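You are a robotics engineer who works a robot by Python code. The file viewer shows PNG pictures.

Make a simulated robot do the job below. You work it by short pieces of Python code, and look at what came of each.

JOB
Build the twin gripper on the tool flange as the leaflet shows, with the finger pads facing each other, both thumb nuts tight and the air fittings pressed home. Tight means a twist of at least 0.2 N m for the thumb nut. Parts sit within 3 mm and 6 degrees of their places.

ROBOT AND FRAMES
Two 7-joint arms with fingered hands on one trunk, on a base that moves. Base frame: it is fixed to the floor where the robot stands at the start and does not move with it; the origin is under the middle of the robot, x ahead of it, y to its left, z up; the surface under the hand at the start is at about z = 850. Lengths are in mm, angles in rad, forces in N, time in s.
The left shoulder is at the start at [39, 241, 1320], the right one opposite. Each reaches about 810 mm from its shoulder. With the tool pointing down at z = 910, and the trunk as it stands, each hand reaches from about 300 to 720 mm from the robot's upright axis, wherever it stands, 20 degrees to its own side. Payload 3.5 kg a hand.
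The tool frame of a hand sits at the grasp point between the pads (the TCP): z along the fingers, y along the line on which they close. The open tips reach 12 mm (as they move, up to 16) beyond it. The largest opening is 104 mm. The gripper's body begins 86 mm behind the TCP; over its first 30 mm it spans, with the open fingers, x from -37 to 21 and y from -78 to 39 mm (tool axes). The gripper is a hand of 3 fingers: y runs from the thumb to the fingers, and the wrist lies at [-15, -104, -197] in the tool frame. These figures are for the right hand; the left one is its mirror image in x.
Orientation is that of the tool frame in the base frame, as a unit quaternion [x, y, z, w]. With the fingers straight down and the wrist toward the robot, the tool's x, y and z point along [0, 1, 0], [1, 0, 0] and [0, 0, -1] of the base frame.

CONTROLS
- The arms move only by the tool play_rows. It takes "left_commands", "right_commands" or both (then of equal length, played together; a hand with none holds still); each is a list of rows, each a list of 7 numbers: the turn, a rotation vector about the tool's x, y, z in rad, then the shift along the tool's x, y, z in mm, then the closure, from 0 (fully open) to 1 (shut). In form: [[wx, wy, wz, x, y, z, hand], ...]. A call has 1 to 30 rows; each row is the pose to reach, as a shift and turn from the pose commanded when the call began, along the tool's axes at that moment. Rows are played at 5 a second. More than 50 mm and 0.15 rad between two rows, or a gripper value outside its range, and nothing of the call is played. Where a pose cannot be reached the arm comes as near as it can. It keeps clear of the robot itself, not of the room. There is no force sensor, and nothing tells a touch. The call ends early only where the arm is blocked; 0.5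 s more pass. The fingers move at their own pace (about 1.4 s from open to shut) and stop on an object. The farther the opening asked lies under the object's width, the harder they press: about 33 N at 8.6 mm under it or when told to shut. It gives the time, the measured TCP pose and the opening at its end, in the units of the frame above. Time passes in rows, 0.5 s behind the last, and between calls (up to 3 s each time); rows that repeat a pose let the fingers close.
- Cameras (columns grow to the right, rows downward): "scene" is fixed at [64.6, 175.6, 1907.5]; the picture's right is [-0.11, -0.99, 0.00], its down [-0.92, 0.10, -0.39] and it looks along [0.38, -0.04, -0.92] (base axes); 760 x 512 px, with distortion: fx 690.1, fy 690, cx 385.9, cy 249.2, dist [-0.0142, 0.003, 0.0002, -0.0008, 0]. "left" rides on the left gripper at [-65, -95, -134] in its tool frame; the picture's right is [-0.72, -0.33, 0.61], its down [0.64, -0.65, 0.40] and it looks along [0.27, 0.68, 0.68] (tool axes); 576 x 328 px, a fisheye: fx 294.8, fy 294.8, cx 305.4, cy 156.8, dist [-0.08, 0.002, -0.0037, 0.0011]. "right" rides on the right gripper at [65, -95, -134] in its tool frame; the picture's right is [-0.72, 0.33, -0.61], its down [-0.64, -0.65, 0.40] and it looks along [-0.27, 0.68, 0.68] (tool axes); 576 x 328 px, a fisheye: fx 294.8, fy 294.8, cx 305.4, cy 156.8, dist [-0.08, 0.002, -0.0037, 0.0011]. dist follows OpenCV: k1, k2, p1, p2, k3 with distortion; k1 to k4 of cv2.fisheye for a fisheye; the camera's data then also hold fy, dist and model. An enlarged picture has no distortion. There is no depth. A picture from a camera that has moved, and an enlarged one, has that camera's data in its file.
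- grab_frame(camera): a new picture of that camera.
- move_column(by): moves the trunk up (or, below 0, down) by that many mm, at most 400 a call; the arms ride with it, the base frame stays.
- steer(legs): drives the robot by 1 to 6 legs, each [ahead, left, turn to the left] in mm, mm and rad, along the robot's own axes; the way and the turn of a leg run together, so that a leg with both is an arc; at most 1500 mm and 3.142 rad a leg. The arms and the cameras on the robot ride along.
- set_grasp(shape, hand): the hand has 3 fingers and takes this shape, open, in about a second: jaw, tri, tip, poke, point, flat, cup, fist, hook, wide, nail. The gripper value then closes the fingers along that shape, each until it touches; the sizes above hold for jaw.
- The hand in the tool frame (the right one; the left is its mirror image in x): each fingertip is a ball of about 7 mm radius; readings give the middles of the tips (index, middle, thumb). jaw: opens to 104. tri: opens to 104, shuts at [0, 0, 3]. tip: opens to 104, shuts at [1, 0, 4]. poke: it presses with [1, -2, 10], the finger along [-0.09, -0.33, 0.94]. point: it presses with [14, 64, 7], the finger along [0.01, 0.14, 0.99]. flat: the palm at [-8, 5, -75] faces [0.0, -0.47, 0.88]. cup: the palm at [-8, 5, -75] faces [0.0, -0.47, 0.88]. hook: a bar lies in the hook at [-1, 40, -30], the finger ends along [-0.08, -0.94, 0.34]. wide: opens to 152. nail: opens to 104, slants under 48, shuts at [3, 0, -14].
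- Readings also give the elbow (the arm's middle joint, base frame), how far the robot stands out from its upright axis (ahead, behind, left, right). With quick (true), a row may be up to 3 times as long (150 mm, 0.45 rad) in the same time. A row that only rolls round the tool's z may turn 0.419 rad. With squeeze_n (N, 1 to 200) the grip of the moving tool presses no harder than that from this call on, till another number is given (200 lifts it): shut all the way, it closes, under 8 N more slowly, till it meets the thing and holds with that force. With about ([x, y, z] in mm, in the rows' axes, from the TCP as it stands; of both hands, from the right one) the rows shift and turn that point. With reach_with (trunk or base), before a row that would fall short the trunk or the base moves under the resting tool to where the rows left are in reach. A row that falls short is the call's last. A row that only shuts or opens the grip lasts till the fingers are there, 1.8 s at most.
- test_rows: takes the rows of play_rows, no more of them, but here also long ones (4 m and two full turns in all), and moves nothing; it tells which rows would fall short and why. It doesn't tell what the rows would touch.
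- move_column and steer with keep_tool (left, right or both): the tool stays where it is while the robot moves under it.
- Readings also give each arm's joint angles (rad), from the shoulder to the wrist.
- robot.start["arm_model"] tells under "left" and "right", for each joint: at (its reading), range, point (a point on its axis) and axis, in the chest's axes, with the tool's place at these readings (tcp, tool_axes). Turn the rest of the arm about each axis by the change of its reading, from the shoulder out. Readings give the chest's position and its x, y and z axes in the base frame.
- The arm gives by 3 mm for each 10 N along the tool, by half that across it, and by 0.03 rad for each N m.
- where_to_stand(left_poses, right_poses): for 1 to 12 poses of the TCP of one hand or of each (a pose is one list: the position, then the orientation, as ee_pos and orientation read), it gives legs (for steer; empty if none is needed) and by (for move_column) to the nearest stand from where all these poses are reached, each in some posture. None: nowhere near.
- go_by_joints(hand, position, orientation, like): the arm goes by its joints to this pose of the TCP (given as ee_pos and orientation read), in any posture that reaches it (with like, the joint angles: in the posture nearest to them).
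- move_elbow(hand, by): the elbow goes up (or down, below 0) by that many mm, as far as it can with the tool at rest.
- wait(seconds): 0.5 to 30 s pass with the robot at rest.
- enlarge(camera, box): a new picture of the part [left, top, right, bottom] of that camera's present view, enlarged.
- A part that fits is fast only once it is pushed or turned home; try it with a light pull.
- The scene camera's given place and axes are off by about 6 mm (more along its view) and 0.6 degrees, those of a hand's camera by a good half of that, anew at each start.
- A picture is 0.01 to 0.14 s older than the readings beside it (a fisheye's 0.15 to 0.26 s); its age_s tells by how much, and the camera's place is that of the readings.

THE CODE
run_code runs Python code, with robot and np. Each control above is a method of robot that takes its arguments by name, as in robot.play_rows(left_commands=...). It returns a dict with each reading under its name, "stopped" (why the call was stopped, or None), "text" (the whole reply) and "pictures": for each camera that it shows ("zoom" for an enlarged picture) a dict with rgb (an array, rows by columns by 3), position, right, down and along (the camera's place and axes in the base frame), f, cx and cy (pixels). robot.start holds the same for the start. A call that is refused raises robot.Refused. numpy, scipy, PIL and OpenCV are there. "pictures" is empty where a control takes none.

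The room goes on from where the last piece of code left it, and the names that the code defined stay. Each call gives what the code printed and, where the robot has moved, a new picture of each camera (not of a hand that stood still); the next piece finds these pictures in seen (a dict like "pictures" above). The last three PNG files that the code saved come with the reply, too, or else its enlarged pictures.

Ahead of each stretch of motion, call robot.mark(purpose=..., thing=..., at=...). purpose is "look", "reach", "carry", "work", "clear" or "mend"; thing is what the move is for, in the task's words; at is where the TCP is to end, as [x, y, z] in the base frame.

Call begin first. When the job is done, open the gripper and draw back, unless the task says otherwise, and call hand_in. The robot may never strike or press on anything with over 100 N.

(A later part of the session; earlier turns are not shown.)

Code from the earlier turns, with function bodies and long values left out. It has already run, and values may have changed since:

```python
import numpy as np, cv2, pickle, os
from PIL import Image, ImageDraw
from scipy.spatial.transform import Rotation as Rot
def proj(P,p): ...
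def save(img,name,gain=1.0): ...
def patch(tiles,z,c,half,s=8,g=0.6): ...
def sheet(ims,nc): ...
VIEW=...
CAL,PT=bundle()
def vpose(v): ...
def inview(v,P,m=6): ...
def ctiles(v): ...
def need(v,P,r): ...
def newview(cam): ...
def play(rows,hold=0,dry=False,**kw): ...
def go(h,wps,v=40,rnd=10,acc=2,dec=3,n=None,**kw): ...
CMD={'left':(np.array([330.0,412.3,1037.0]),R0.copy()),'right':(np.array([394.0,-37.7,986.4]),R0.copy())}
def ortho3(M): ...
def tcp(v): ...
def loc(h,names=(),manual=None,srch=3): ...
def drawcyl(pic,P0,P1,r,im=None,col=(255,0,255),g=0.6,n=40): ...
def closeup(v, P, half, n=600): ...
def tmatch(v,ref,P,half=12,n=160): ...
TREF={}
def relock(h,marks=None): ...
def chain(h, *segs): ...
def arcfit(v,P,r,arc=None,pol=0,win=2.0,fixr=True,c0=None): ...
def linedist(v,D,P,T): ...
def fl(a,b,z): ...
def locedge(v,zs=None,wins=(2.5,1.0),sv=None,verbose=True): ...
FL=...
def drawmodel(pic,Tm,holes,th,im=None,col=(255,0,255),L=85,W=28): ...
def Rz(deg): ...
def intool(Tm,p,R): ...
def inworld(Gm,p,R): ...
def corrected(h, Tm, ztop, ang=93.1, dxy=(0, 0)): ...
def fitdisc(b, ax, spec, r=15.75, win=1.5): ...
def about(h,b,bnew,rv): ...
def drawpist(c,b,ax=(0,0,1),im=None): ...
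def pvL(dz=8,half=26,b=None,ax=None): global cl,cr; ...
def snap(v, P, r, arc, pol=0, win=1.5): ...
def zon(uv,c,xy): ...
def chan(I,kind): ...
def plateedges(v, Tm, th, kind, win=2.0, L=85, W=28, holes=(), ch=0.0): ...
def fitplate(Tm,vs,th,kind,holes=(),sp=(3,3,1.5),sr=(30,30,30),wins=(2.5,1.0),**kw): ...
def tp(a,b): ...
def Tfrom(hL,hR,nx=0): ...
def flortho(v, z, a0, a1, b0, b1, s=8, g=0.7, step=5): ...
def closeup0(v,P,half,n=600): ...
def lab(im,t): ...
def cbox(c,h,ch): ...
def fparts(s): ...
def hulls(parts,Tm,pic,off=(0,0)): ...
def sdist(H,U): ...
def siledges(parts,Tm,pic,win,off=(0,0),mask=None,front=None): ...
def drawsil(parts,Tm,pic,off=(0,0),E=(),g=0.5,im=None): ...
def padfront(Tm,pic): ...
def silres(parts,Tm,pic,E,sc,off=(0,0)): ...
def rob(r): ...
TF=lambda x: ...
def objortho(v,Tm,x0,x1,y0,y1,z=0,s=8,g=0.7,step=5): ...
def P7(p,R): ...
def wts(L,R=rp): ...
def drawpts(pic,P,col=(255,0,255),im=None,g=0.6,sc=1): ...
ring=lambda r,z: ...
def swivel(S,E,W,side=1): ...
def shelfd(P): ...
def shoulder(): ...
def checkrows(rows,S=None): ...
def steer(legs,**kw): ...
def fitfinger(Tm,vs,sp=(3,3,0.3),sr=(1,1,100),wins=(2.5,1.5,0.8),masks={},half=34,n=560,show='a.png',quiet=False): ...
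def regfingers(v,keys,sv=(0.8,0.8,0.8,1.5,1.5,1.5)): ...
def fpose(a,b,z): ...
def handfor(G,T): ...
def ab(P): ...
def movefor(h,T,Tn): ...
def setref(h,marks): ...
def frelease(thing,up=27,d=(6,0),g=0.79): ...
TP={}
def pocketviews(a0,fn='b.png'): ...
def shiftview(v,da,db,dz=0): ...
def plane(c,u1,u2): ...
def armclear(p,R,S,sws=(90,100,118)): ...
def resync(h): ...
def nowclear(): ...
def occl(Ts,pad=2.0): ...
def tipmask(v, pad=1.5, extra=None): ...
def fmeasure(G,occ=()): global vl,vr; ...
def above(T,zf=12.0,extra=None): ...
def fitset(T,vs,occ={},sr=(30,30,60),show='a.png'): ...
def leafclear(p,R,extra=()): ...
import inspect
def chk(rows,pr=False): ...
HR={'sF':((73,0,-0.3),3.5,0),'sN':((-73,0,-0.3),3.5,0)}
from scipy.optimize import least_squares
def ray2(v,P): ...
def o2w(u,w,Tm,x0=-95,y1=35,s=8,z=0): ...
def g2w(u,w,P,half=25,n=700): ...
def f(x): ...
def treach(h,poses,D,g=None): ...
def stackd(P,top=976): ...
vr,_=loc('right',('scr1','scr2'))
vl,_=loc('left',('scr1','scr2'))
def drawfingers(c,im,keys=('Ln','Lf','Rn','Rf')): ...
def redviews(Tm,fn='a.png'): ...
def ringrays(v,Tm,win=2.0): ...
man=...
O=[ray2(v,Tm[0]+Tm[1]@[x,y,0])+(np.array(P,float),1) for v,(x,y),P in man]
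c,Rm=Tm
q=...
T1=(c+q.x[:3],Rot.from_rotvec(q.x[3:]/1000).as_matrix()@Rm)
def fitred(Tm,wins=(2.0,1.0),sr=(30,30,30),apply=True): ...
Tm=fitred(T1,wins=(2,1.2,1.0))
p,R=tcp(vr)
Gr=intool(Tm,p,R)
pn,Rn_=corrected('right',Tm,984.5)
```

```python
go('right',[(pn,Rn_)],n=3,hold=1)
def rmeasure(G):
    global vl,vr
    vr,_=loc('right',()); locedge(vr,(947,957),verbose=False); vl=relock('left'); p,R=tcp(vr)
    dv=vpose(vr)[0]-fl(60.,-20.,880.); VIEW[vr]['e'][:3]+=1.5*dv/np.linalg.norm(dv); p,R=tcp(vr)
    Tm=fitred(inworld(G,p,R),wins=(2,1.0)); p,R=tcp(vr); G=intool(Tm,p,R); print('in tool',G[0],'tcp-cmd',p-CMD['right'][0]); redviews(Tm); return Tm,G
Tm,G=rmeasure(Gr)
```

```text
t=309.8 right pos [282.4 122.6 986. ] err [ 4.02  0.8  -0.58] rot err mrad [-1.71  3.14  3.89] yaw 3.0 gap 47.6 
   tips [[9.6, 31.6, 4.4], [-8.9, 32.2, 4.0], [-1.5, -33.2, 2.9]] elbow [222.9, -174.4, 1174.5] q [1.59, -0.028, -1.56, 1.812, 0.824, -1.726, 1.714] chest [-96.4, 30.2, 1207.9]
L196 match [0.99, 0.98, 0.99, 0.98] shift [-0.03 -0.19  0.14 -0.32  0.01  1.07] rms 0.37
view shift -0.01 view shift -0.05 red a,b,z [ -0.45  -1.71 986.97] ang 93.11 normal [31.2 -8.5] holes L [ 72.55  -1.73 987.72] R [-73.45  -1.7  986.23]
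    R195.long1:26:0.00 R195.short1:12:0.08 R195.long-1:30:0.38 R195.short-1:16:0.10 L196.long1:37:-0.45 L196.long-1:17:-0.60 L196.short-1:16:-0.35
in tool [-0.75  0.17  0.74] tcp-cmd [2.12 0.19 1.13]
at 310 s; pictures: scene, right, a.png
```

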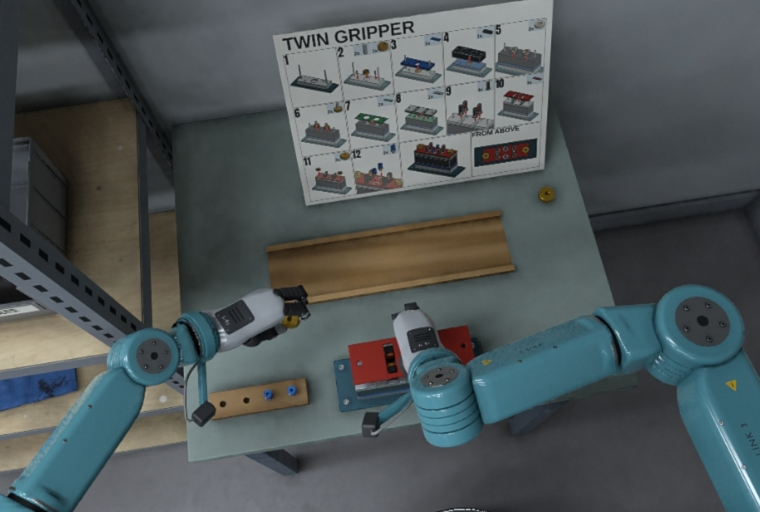

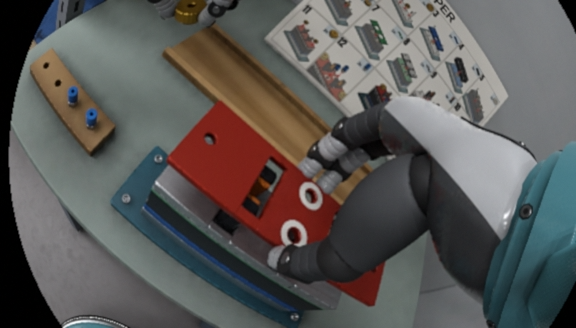

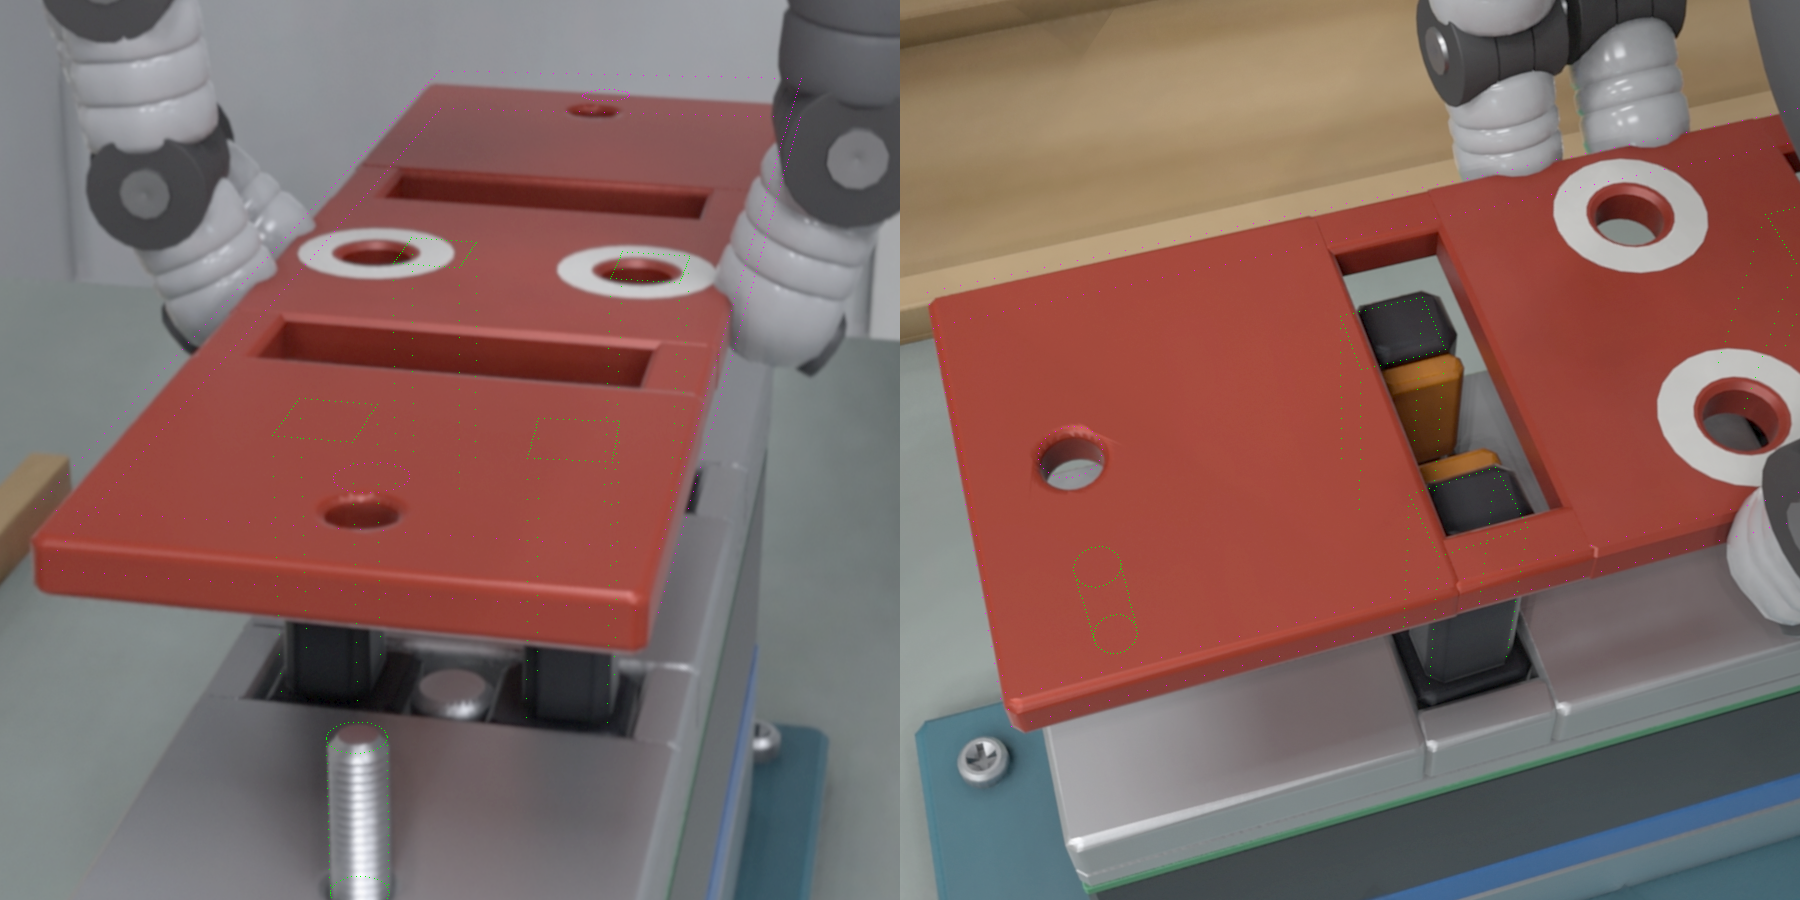

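```python
import cv2
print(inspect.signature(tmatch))
def findring(v,P,S=16,s=4):
    need(v,P,S+8); half=S+12; im=patch(ctiles(v),P[2],P,half,s,1.0).astype(np.float32)
    w=np.clip(im[...,1]/(im[...,0]+5),0,1).astype(np.float32); n=int(24*s); u=(np.arange(n)-n/2+0.5)/s; rr=np.hypot(*np.meshgrid(u,u))
    T=np.where((rr>5.6)&(rr<9.4),1,np.where(rr<11,-1,0)).astype(np.float32)
    m=cv2.matchTemplate(w,T,cv2.TM_CCORR); i,j=np.unravel_index(m.argmax(),m.shape)
    return np.array([P[0]+half-(i+n/2)/s,P[1]+half-(j+n/2)/s,P[2]])
def ringrays(v,Tm,win=2.0):
    out=[]
    for y in (16,-16):
        P=Tm[0]+Tm[1]@[0,y,0.15]; c0=findring(v,P,12) if win>2.5 else None
        for w_ in (1.5,0.8):
            F=arcfit(v,P,9.5,None,0,w_,True,c0); c0=F['c']
        pos,d=ray2(v,F['c']); out.append((pos,d,np.array([0,y,0.15]),F['q']))
    return out
def regt(v,ref,marks,sv=(2,2,2,3,3,3)):
    O=[]; qs=[]
    for P in marks:
        if not inview(v,P): continue
        Q,q=tmatch(v,ref,np.array(P,float)); qs.append(round(float(q),2))
        if q>0.65: pos,R=vpose(v); d=Q-pos; O.append((np.array(P,float),R.T@d/np.linalg.norm(d)))
    e0=VIEW[v].get('e',np.zeros(6)).copy()
    def f(e):
        VIEW[v]['e']=e; pos,R=vpose(v); return np.r_[np.ravel([np.cross(R.T@(P-pos),d)/0.12 for P,d in O]),(e-e0)/sv]
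    q=least_squares(f,e0,loss='soft_l1'); f(q.x); print(v,'marks',qs,'shift',(q.x-e0).round(2),'rms %.2f'%np.sqrt(np.mean(q.fun[:-6]**2)))
MR=[PT['scr1'],PT['scr2'],PT['scr4'],fl(85.,-28.,942.),fl(38.7,-28.,942.),fl(21.3,-28.,942.),fl(85.,-28.,932.)]
regt(vr,'R193',MR); regt(vr,'R193',MR); p,R=tcp(vr); print(p,p-CMD['right'][0])
Tm=fitred(inworld(Gr,p,R),wins=(2,1.0)); p,R=tcp(vr); G=intool(Tm,p,R); print('in tool',G[0],'tcp-cmd',p-CMD['right'][0]); redviews(Tm)
```

```text
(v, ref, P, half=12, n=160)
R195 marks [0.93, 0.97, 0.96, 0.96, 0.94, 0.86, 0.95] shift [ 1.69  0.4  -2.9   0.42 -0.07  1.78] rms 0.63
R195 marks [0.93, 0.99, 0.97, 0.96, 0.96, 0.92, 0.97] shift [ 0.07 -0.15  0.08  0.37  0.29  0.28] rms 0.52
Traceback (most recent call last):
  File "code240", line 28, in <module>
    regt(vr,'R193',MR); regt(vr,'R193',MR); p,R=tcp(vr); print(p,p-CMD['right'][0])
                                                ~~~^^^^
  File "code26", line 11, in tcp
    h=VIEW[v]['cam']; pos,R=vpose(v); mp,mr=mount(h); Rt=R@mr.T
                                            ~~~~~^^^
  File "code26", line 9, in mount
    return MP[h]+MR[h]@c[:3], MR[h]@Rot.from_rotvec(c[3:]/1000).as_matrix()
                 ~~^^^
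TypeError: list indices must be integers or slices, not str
at 310 s; pictures: 2136_zoom.png
```

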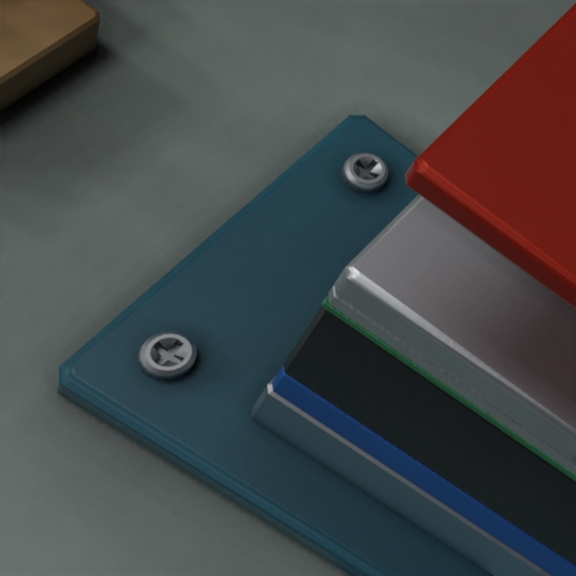

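```python
MARKS_R=MR
MR=dict(left=ortho3(np.array([[-0.7200,-0.3250,0.6130],[0.6405,-0.6518,0.4066],[0.2672,0.6852,0.6776]]).T),
        right=ortho3(np.array([[-0.7200,0.3250,-0.6130],[-0.6405,-0.6518,0.4066],[-0.2672,0.6852,0.6776]]).T))
KEEP=dict(globals())
print(sorted(k for k in KEEP if not k.startswith('_') and (k.isupper() or callable(KEEP[k]))))
p,R=tcp(vr); print(p,p-CMD['right'][0])
Tm=fitred(inworld(Gr,p,R),wins=(2,1.0)); p,R=tcp(vr); G=intool(Tm,p,R); print('in tool',G[0],'tcp-cmd',p-CMD['right'][0]); redviews(Tm)
```

```text
['A', 'A0', 'AM', 'A_', 'B', 'BL', 'BOX', 'BR', 'B_', 'C', 'CAL', 'CAMS', 'CM', 'CMD', 'CU', 'CUR', 'ConvexHull', 'D', 'E', 'ED', 'EXTRA', 'F', 'F0', 'F1', 'F2', 'F3', 'F4', 'FC', 'FE', 'FEAT', 'FG', 'FL', 'FP', 'FS', 'FS0', 'FU', 'FV', 'G', 'G0', 'G1', 'GC', 'GR', 'G_', 'HB', 'HG', 'HK', 'HP', 'HR', 'HY', 'H_', 'J', 'L', 'LF', 'LOG', 'LU', 'LX', 'MAN', 'MARKS_R', 'MK', 'MP', 'MR', 'N0', 'NL', 'O', 'OBS', 'OFF', 'P', 'P0', 'P1', 'P7', 'PC', 'PL', 'PR', 'PRI', 'PT', 'R', 'R0', 'R1', 'REFV', 'RL', 'RR', 'R_', 'Rot', 'Rp', 'Ry', 'Rz', 'S', 'S0', 'S0_', 'S1', 'S2', 'SL', 'SR', 'ST', 'ST1', 'SV', 'Slerp', 'T', 'T0', 'T1', 'T1_', 'T2', 'T3', 'T4', 'TF', 'TG', 'TIPOBS', 'TP', 'TR', 'TR2', 'TREF', 'TS', 'TY', 'TZ', 'T_', 'Tfrom', 'V', 'VB', 'VIEW', 'VW', 'WOFF', 'X', 'X2', 'ab', 'about', 'above', 'addo', 'addobs', 'aim', 'arcfit', 'armclear', 'asR', 'at', 'az', 'ballfit', 'bundle', 'camR', 'campic', 'cbox', 'chain', 'chan', 'checkrows', 'chk', 'circ2', 'closeup', 'closeup0', 'coarse', 'cor', 'corrected', 'cover', 'covered', 'ctiles', 'dense', 'drawE', 'drawballs', 'drawcyl', 'drawfingers', 'drawmodel', 'drawpist', 'drawpts', 'drawsil', 'drop', 'edge', 'edgeobs', 'endviews', 'f', 'find_peaks', 'findring', 'fitcirc', 'fitdisc', 'fitfinger', 'fitplate',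 'fitpose', 'fitred', 'fitset', 'fk', 'fl', 'flortho', 'fmeasure', 'fparts', 'fpose', 'frame', 'frelease', 'g2w', 'gam', 'gaussian_filter1d', 'go', 'go2', 'gpatch', 'grid', 'grip', 'handfor', 'holeobs', 'hulls', 'inter', 'intool', 'inview', 'inworld', 'lab', 'leafclear', 'least_squares', 'linedist', 'loc', 'locedge', 'locfit', 'look', 'map_coordinates', 'mkrows', 'mount', 'movefor', 'need', 'newview', 'nowclear', 'nrows', 'o2w', 'objortho', 'observe', 'occl', 'ony', 'onz', 'ortho', 'ortho3', 'padfront', 'patch', 'pick', 'pistonfit', 'pk', 'place_pose', 'plane', 'plateedges', 'plateviews', 'play', 'pocketviews', 'pose', 'prof', 'proj', 'proj_c', 'pv', 'pvL', 'q7', 'ray', 'ray2', 'ray_c', 'redviews', 'refresh', 'regfingers', 'regt', 'release', 'relock', 'rep', 'report', 'resync', 'ring', 'ringpose', 'ringrays', 'rmeasure', 'rob', 'row', 'sample', 'save', 'sdist', 'setref', 'sheet', 'shelfd', 'shiftview', 'shot', 'shoulder', 'showfit', 'siledges', 'silres', 'snap', 'stackd', 'static_edges', 'steer', 'swivel', 'tcp', 'test', 'tipmask', 'tipobs', 'tipres', 'tips', 'tmatch', 'toolplane', 'topfit', 'tp', 'treach', 'tri', 'trial', 'triw', 'two', 'upd', 'views', 'viewsR', 'vpose', 'wts', 'yaw_of', 'zon', 'zoom', 'zpix', 'zpt']
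[282.35 122.56 984.82] [ 3.97  0.76 -1.77]
view shift 0.09 view shift -0.00 red a,b,z [  0.13  -0.17 984.04] ang 93.27 normal [ 1.1 -2.8] holes L [ 73.13  -0.38 984.25] R [-72.87   0.04 983.83]
    R195.long1:26:0.00 R195.short1:12:-0.15 R195.long-1:30:-0.15 R195.short-1:16:0.05 L196.long1:39:-0.25 L196.short1:16:0.05 L196.long-1:23:-0.55 L196.short-1:16:0.03
in tool [-0.64 -0.14  0.86] tcp-cmd [ 3.95  0.76 -1.69]
at 310 s; pictures: a.png
```

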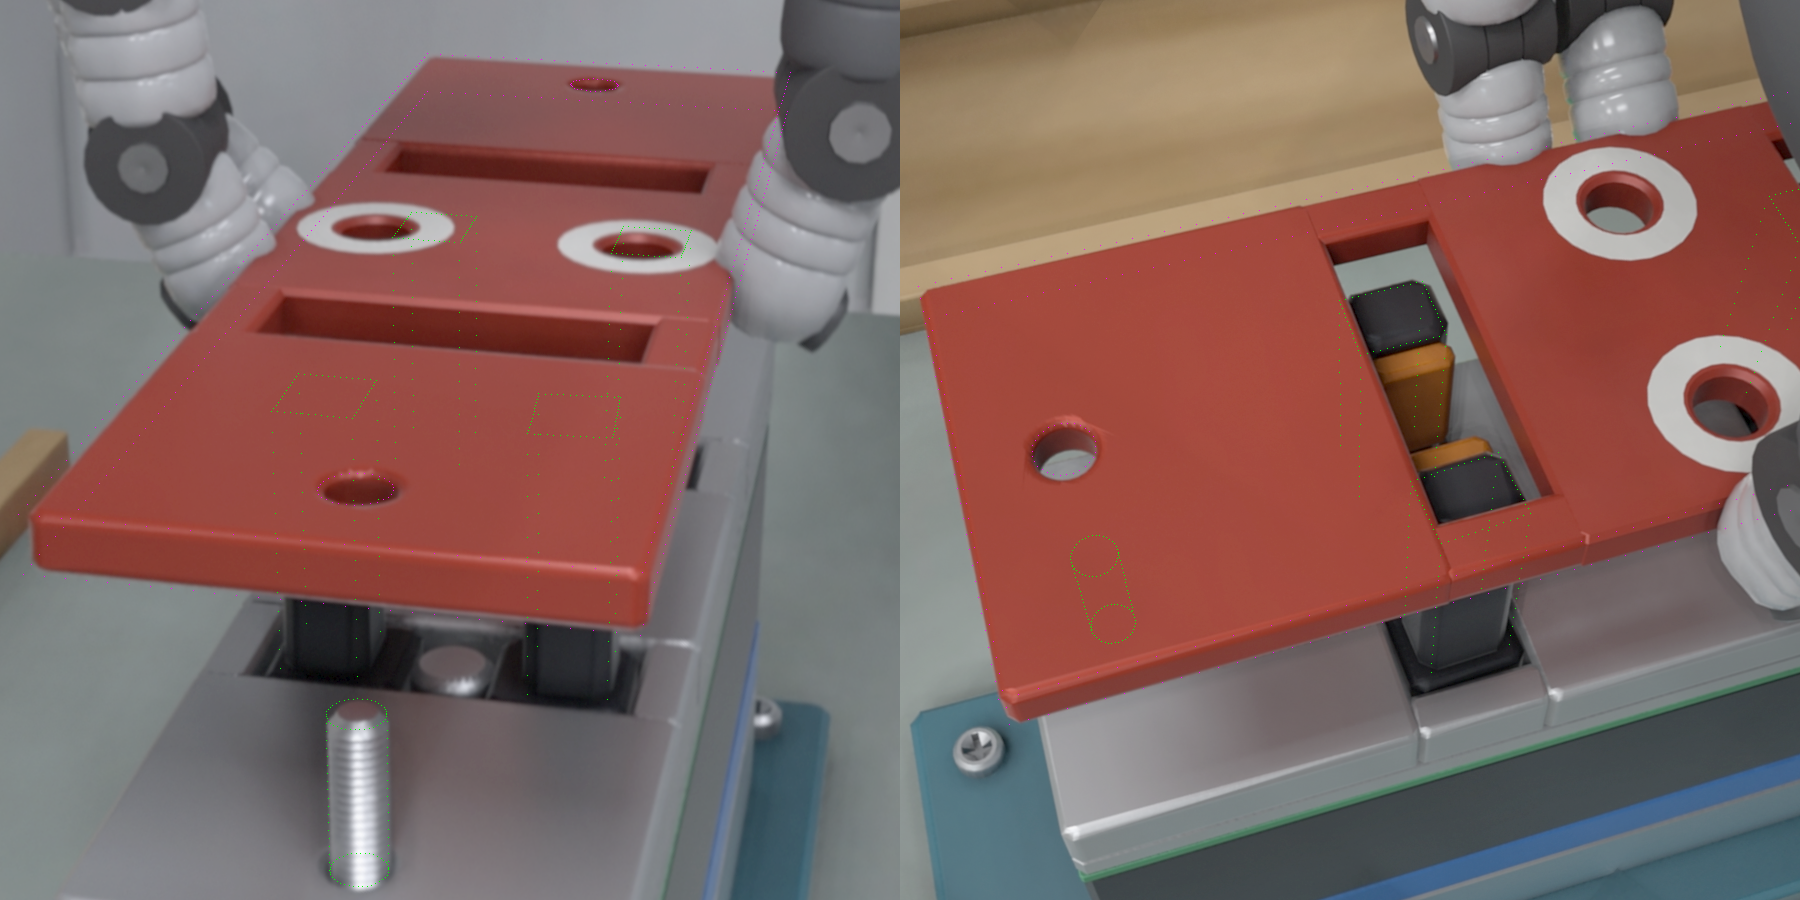

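```python
def rmeasure(G):
    global vl,vr
    vr=newview('right'); regt(vr,'R193',MARKS_R); regt(vr,'R193',MARKS_R); vl=relock('left'); p,R=tcp(vr)
    Tm=fitred(inworld(G,p,R),wins=(2,1.0)); p,R=tcp(vr); G=intool(Tm,p,R); print('in tool',G[0],'tcp-cmd',p-CMD['right'][0]); redviews(Tm); return Tm,G
p0,Rc=CMD['right']; Rc2=Rz(-0.1)@Rc
play({'right':[(p0+[0.1,0,-dz],Rc2,0.62) for dz in (2.5,5.5,9,12.5,15)]},hold=1)
Tm,G=rmeasure(G)
```

```text
t=311.1 right pos [281.9 122.9 971. ] err [ 3.42  1.1  -0.58] rot err mrad [-0.26  4.6  -5.66] yaw 2.9 gap 47.6 
   tips [[9.6, 31.6, 4.4], [-8.9, 32.2, 4.0], [-1.5, -33.2, 2.9]] elbow [219.2, -172.0, 1164.7] q [1.564, -0.03, -1.585, 1.803, 0.794, -1.716, 1.73] chest [-96.5, 30.1, 1207.9]
R197 marks [0.9, 0.99, 0.96, 0.69, 0.78, 0.76, 0.91] shift [ 0.13 -0.85  0.55  0.87  3.97  1.79] rms 0.92
R197 marks [0.91, 0.99, 0.96, 0.7, 0.79, 0.74, 0.91] shift [ 0.18 -0.03  0.08  0.14  0.79  0.03] rms 0.85
L198 match [0.99, 0.98, 0.99, 0.98] shift [-0.    0.06 -0.1   0.19  0.12  0.59] rms 0.31
view shift -0.35 view shift -0.05 red a,b,z [  0.38  -0.39 970.23] ang 92.76 normal [ 3.8 -3.8] holes L [ 73.38   0.04 970.52] R [-72.62  -0.82 969.93]
    R197.long1:26:0.05 R197.short1:12:-0.20 R197.long-1:30:-0.17 R197.short-1:16:0.00 L198.long1:37:-0.30 L198.short1:16:0.05 L198.long-1:22:-0.50 L198.short-1:16:0.05
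in tool [-0.61 -0.2   0.84] tcp-cmd [ 3.68  0.98 -0.52]
at 311 s; pictures: scene, right, a.png
```

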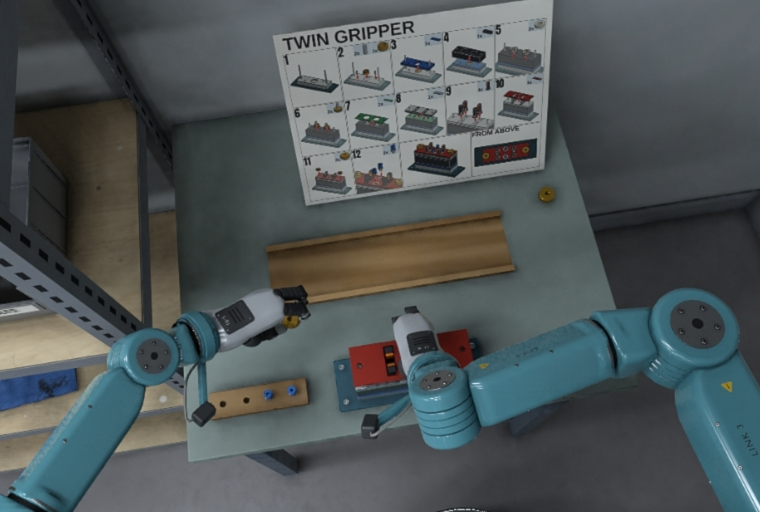

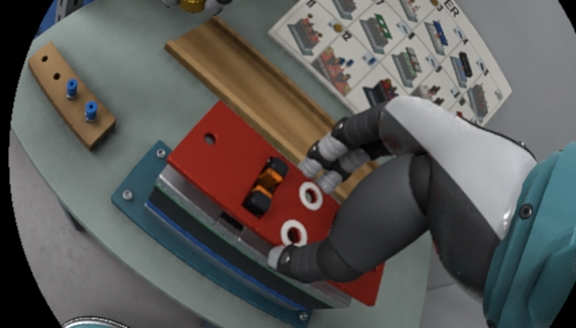

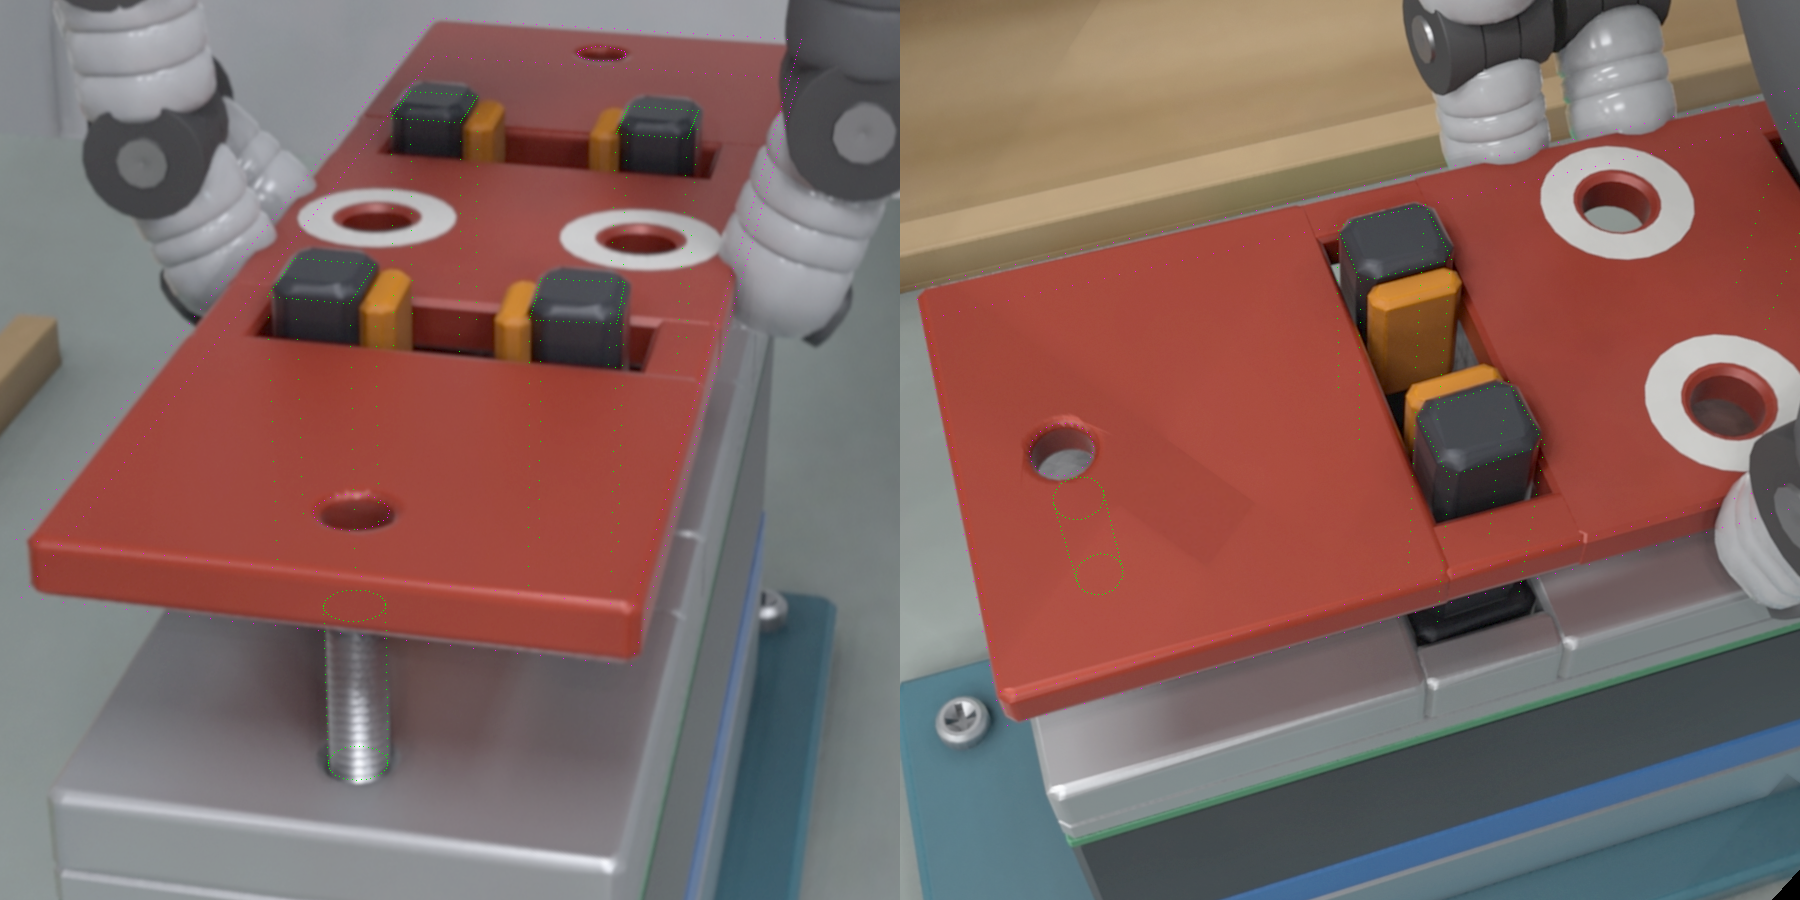

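```python
p0,Rc=CMD['right']; d=0.35*FL['w']-0.3*FL['u']
play({'right':[(p0+d+[0,0,-dz],Rc,0.62) for dz in (2.5,5,7.5,10.5,14)]},hold=1)
MARKS_R=MARKS_R[:3]+[MARKS_R[-1],fl(85.,-28.,890.)]
Tm,G=rmeasure(G)
```

```text
t=312.3 right pos [283.3 124.6 956.9] err [ 4.45  3.08 -0.68] rot err mrad [-1.71  5.98 -5.67] yaw 2.9 gap 47.6 
   tips [[9.6, 31.6, 4.4], [-8.9, 32.2, 4.0], [-1.5, -33.2, 2.9]] elbow [221.8, -174.4, 1158.4] q [1.539, -0.03, -1.609, 1.791, 0.766, -1.695, 1.733] chest [-96.6, 30.1, 1207.9]
R199 marks [0.83, 0.99, 0.94, 0.73, 0.68] shift [-0.98 -0.61  1.77 -0.26 -1.16  1.19] rms 0.93
R199 marks [0.84, 0.99, 0.94, 0.72, 0.69] shift [-0.14 -0.12 -0.04  0.38 -0.59  0.24] rms 0.96
L200 match [0.98, 0.98, 0.99, 0.98] shift [-0.02 -0.01 -0.    0.08  0.09  0.35] rms 0.25
view shift 0.41 view shift 0.02 red a,b,z [ -0.43   0.42 957.74] ang 92.80 normal [-2.2 -5.6] holes L [ 72.56   0.8  958.14] R [-73.43   0.03 957.34]
    R199.long1:22:-0.05 R199.short1:12:-0.05 R199.long-1:30:0.13 R199.short-1:16:0.20 L200.long1:27:-0.15 L200.short1:10:0.03 L200.long-1:22:-0.67 L200.short-1:16:-0.05
in tool [-0.79  0.23  1.19] tcp-cmd [3.72 0.64 1.35]
at 312 s; pictures: scene, right, a.png
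```

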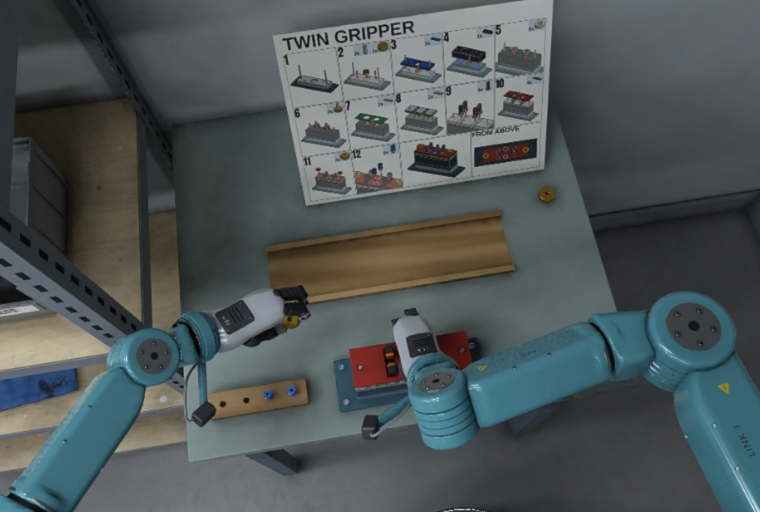

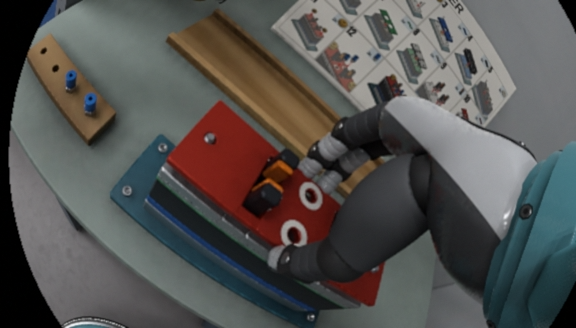

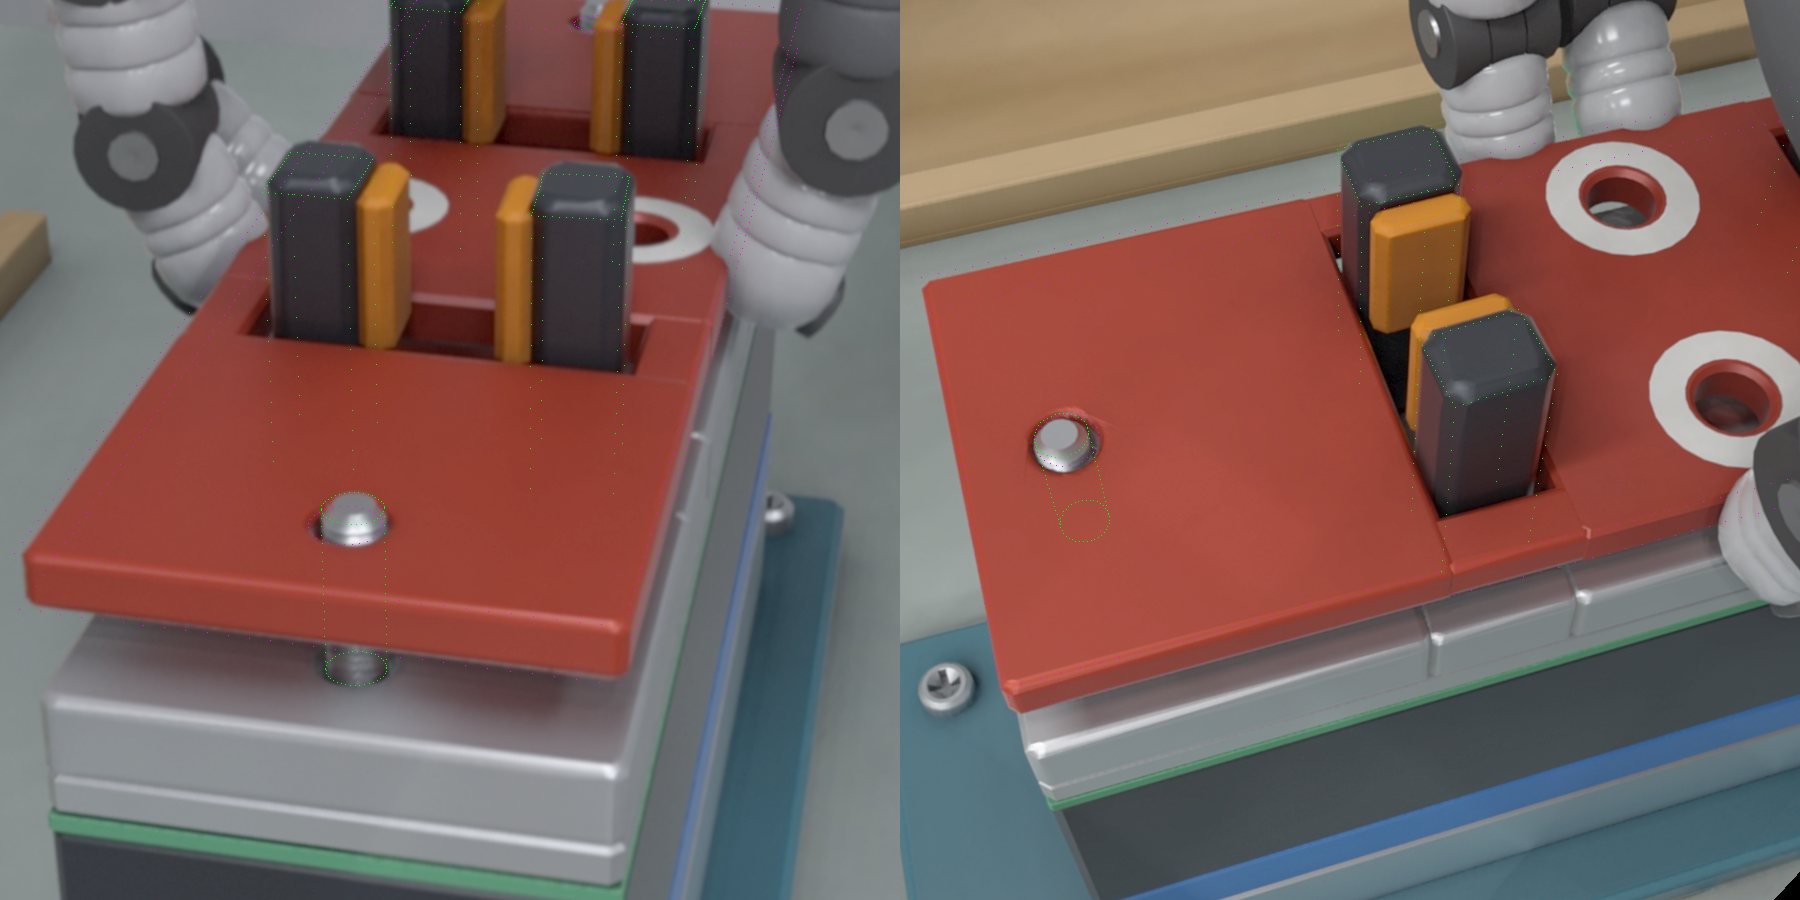

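```python
p0,Rc=CMD['right']; d=-0.35*FL['w']+0.3*FL['u']
play({'right':[(p0+d+[0,0,-dz],Rc,0.62) for dz in (2.5,5.2,7.4,8.9)]},hold=1)
Tm,G=rmeasure(G)
```

```text
t=313.4 right pos [282.2 121.6 950.3] err [ 3.72 -0.2   1.62] rot err mrad [-0.26  4.6  -5.66] yaw 2.9 gap 47.6 
   tips [[9.6, 31.6, 4.4], [-8.9, 32.2, 4.0], [-1.1, -33.0, 3.1]] elbow [220.6, -173.3, 1153.6] q [1.525, -0.026, -1.621, 1.792, 0.75, -1.688, 1.738] chest [-96.7, 30.2, 1208.0]
R201 marks [0.86, 0.98, 0.91, 0.62, 0.65] shift [-0.38  0.32 -0.74  0.56  0.    0.76] rms 0.11
R201 marks [0.86, 0.98, 0.92, 0.61, 0.63] shift [-0.06 -0.06  0.03  0.15 -0.13  0.08] rms 0.04
L202 match [0.99, 0.98, 0.99, 0.98] shift [-0.07  0.01  0.07  0.02  0.1   0.22] rms 0.20
view shift -0.02 view shift 0.03 red a,b,z [ -0.08  -0.39 948.91] ang 92.92 normal [5.7 2.4] holes L [ 72.92  -0.16 948.76] R [-73.08  -0.61 949.06]
    R201.long1:22:0.00 R201.short1:9:-0.05 R201.long-1:30:0.00 R201.short-1:16:0.10 L202.long1:21:-0.15 L202.short1:7:0.05 L202.long-1:25:-0.70 L202.short-1:16:0.00
in tool [-0.57  0.06  0.62] tcp-cmd [3.45 0.47 0.84]
at 313 s; pictures: scene, right, a.png
```

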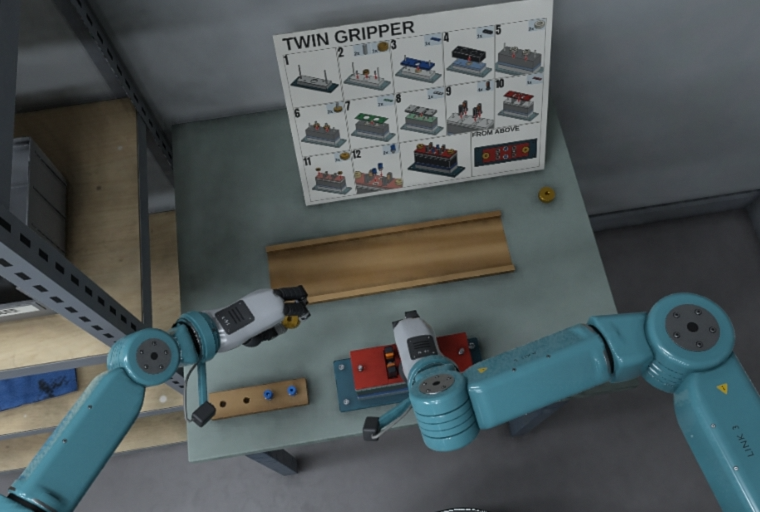

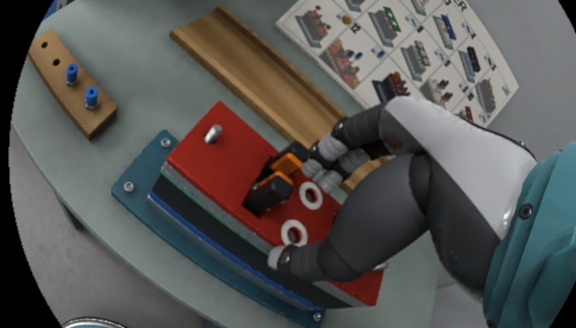

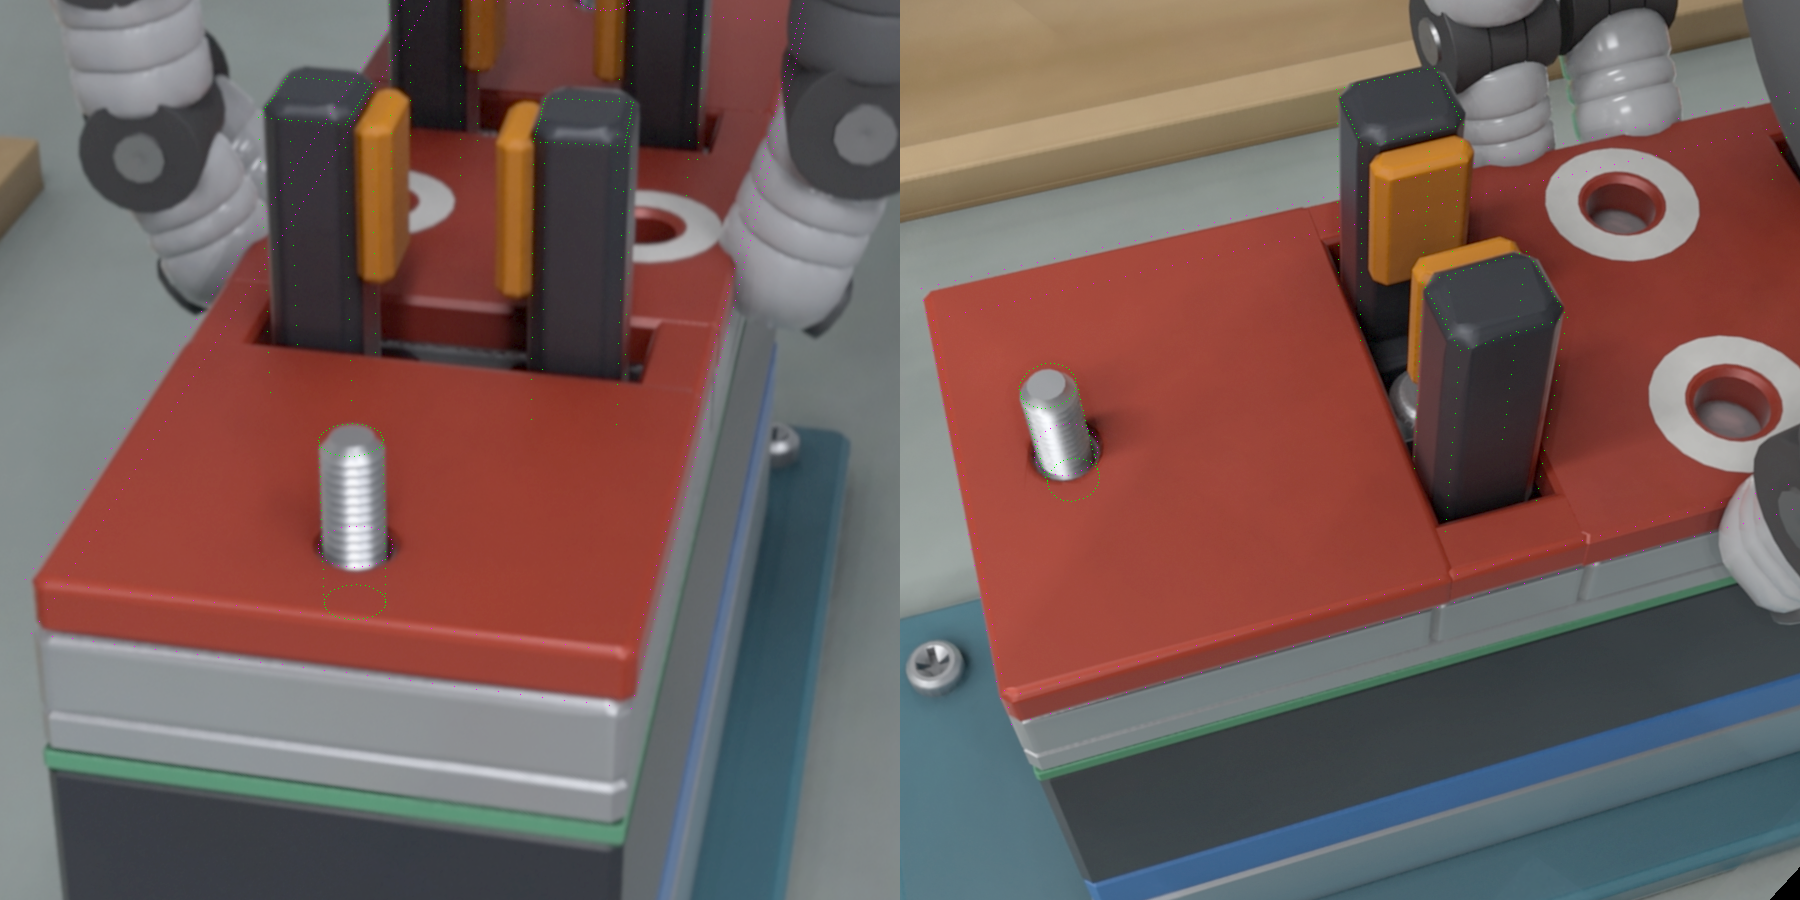

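```python
p0,Rc=CMD['right']; end=p0+[0,0,48]
robot.mark(purpose='clear',thing='red cover',at=list(map(float,end)))
rows=chain('right',([(p0+[0,0,0.8],Rc,0.41),(p0+[0,0,1.5],Rc,0.41)],None),([(end,)],dict(v=20,acc=2,dec=1)))
play({'right':rows},hold=0)
vr=newview('right'); regt(vr,'R193',MARKS_R); regt(vr,'R193',MARKS_R); vl=relock('left')
Tm=fitred((fl(0.,0.,948.5),Rz(-86.9)),wins=(1.5,1.0)); TRED=Tm
pl_,Rl_=tcp(vl); N0=pl_+Rl_@[0,0.9,-1.5]
save(sheet([closeup(vl,N0,35,800)['rgb'],closeup(vr,N0,50,800)['rgb']],2),'b.png',1.6)
redviews(Tm)
```

```text
t=315.8 right pos [282.2 123.2 995.2] err [ 3.72  1.4  -1.48] rot err mrad [-0.28  4.6  -2.83] yaw 2.9 gap 61.3 
   tips [[9.6, 37.9, 3.5], [-9.2, 38.1, 3.5], [-0.1, -39.0, 3.4]] elbow [220.8, -172.6, 1179.0] q [1.607, -0.033, -1.539, 1.812, 0.845, -1.745, 1.714] chest [-95.8, 30.5, 1207.0]
R203 marks [0.93, 0.99, 0.97, 0.31, 0.83] shift [-1.23 -0.79 -3.17  1.77 -0.36  1.82] rms 0.31
R203 marks [0.93, 0.99, 0.98, 0.33, 0.87] shift [-0.13 -0.08 -0.02  0.26 -0.49  0.13] rms 0.18
L204 match [0.99, 0.98, 0.99, 0.98] shift [-0.08 -0.07  0.1  -0.01  0.13  0.04] rms 0.21
view shift 0.29 view shift -0.01 red a,b,z [ -0.19  -0.31 948.96] ang 93.08 normal [5.2 2.4] holes L [ 72.81  -0.28 948.8 ] R [-73.19  -0.34 949.12]
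    R203.long1:30:-0.07 R203.short1:7:-0.05 R203.long-1:33:0.05 R203.short-1:16:0.10 L204.long1:22:-0.05 L204.short1:7:0.00 L204.long-1:40:-0.70 L204.short-1:16:0.05
at 316 s; pictures: scene, right, b.png, a.png
```

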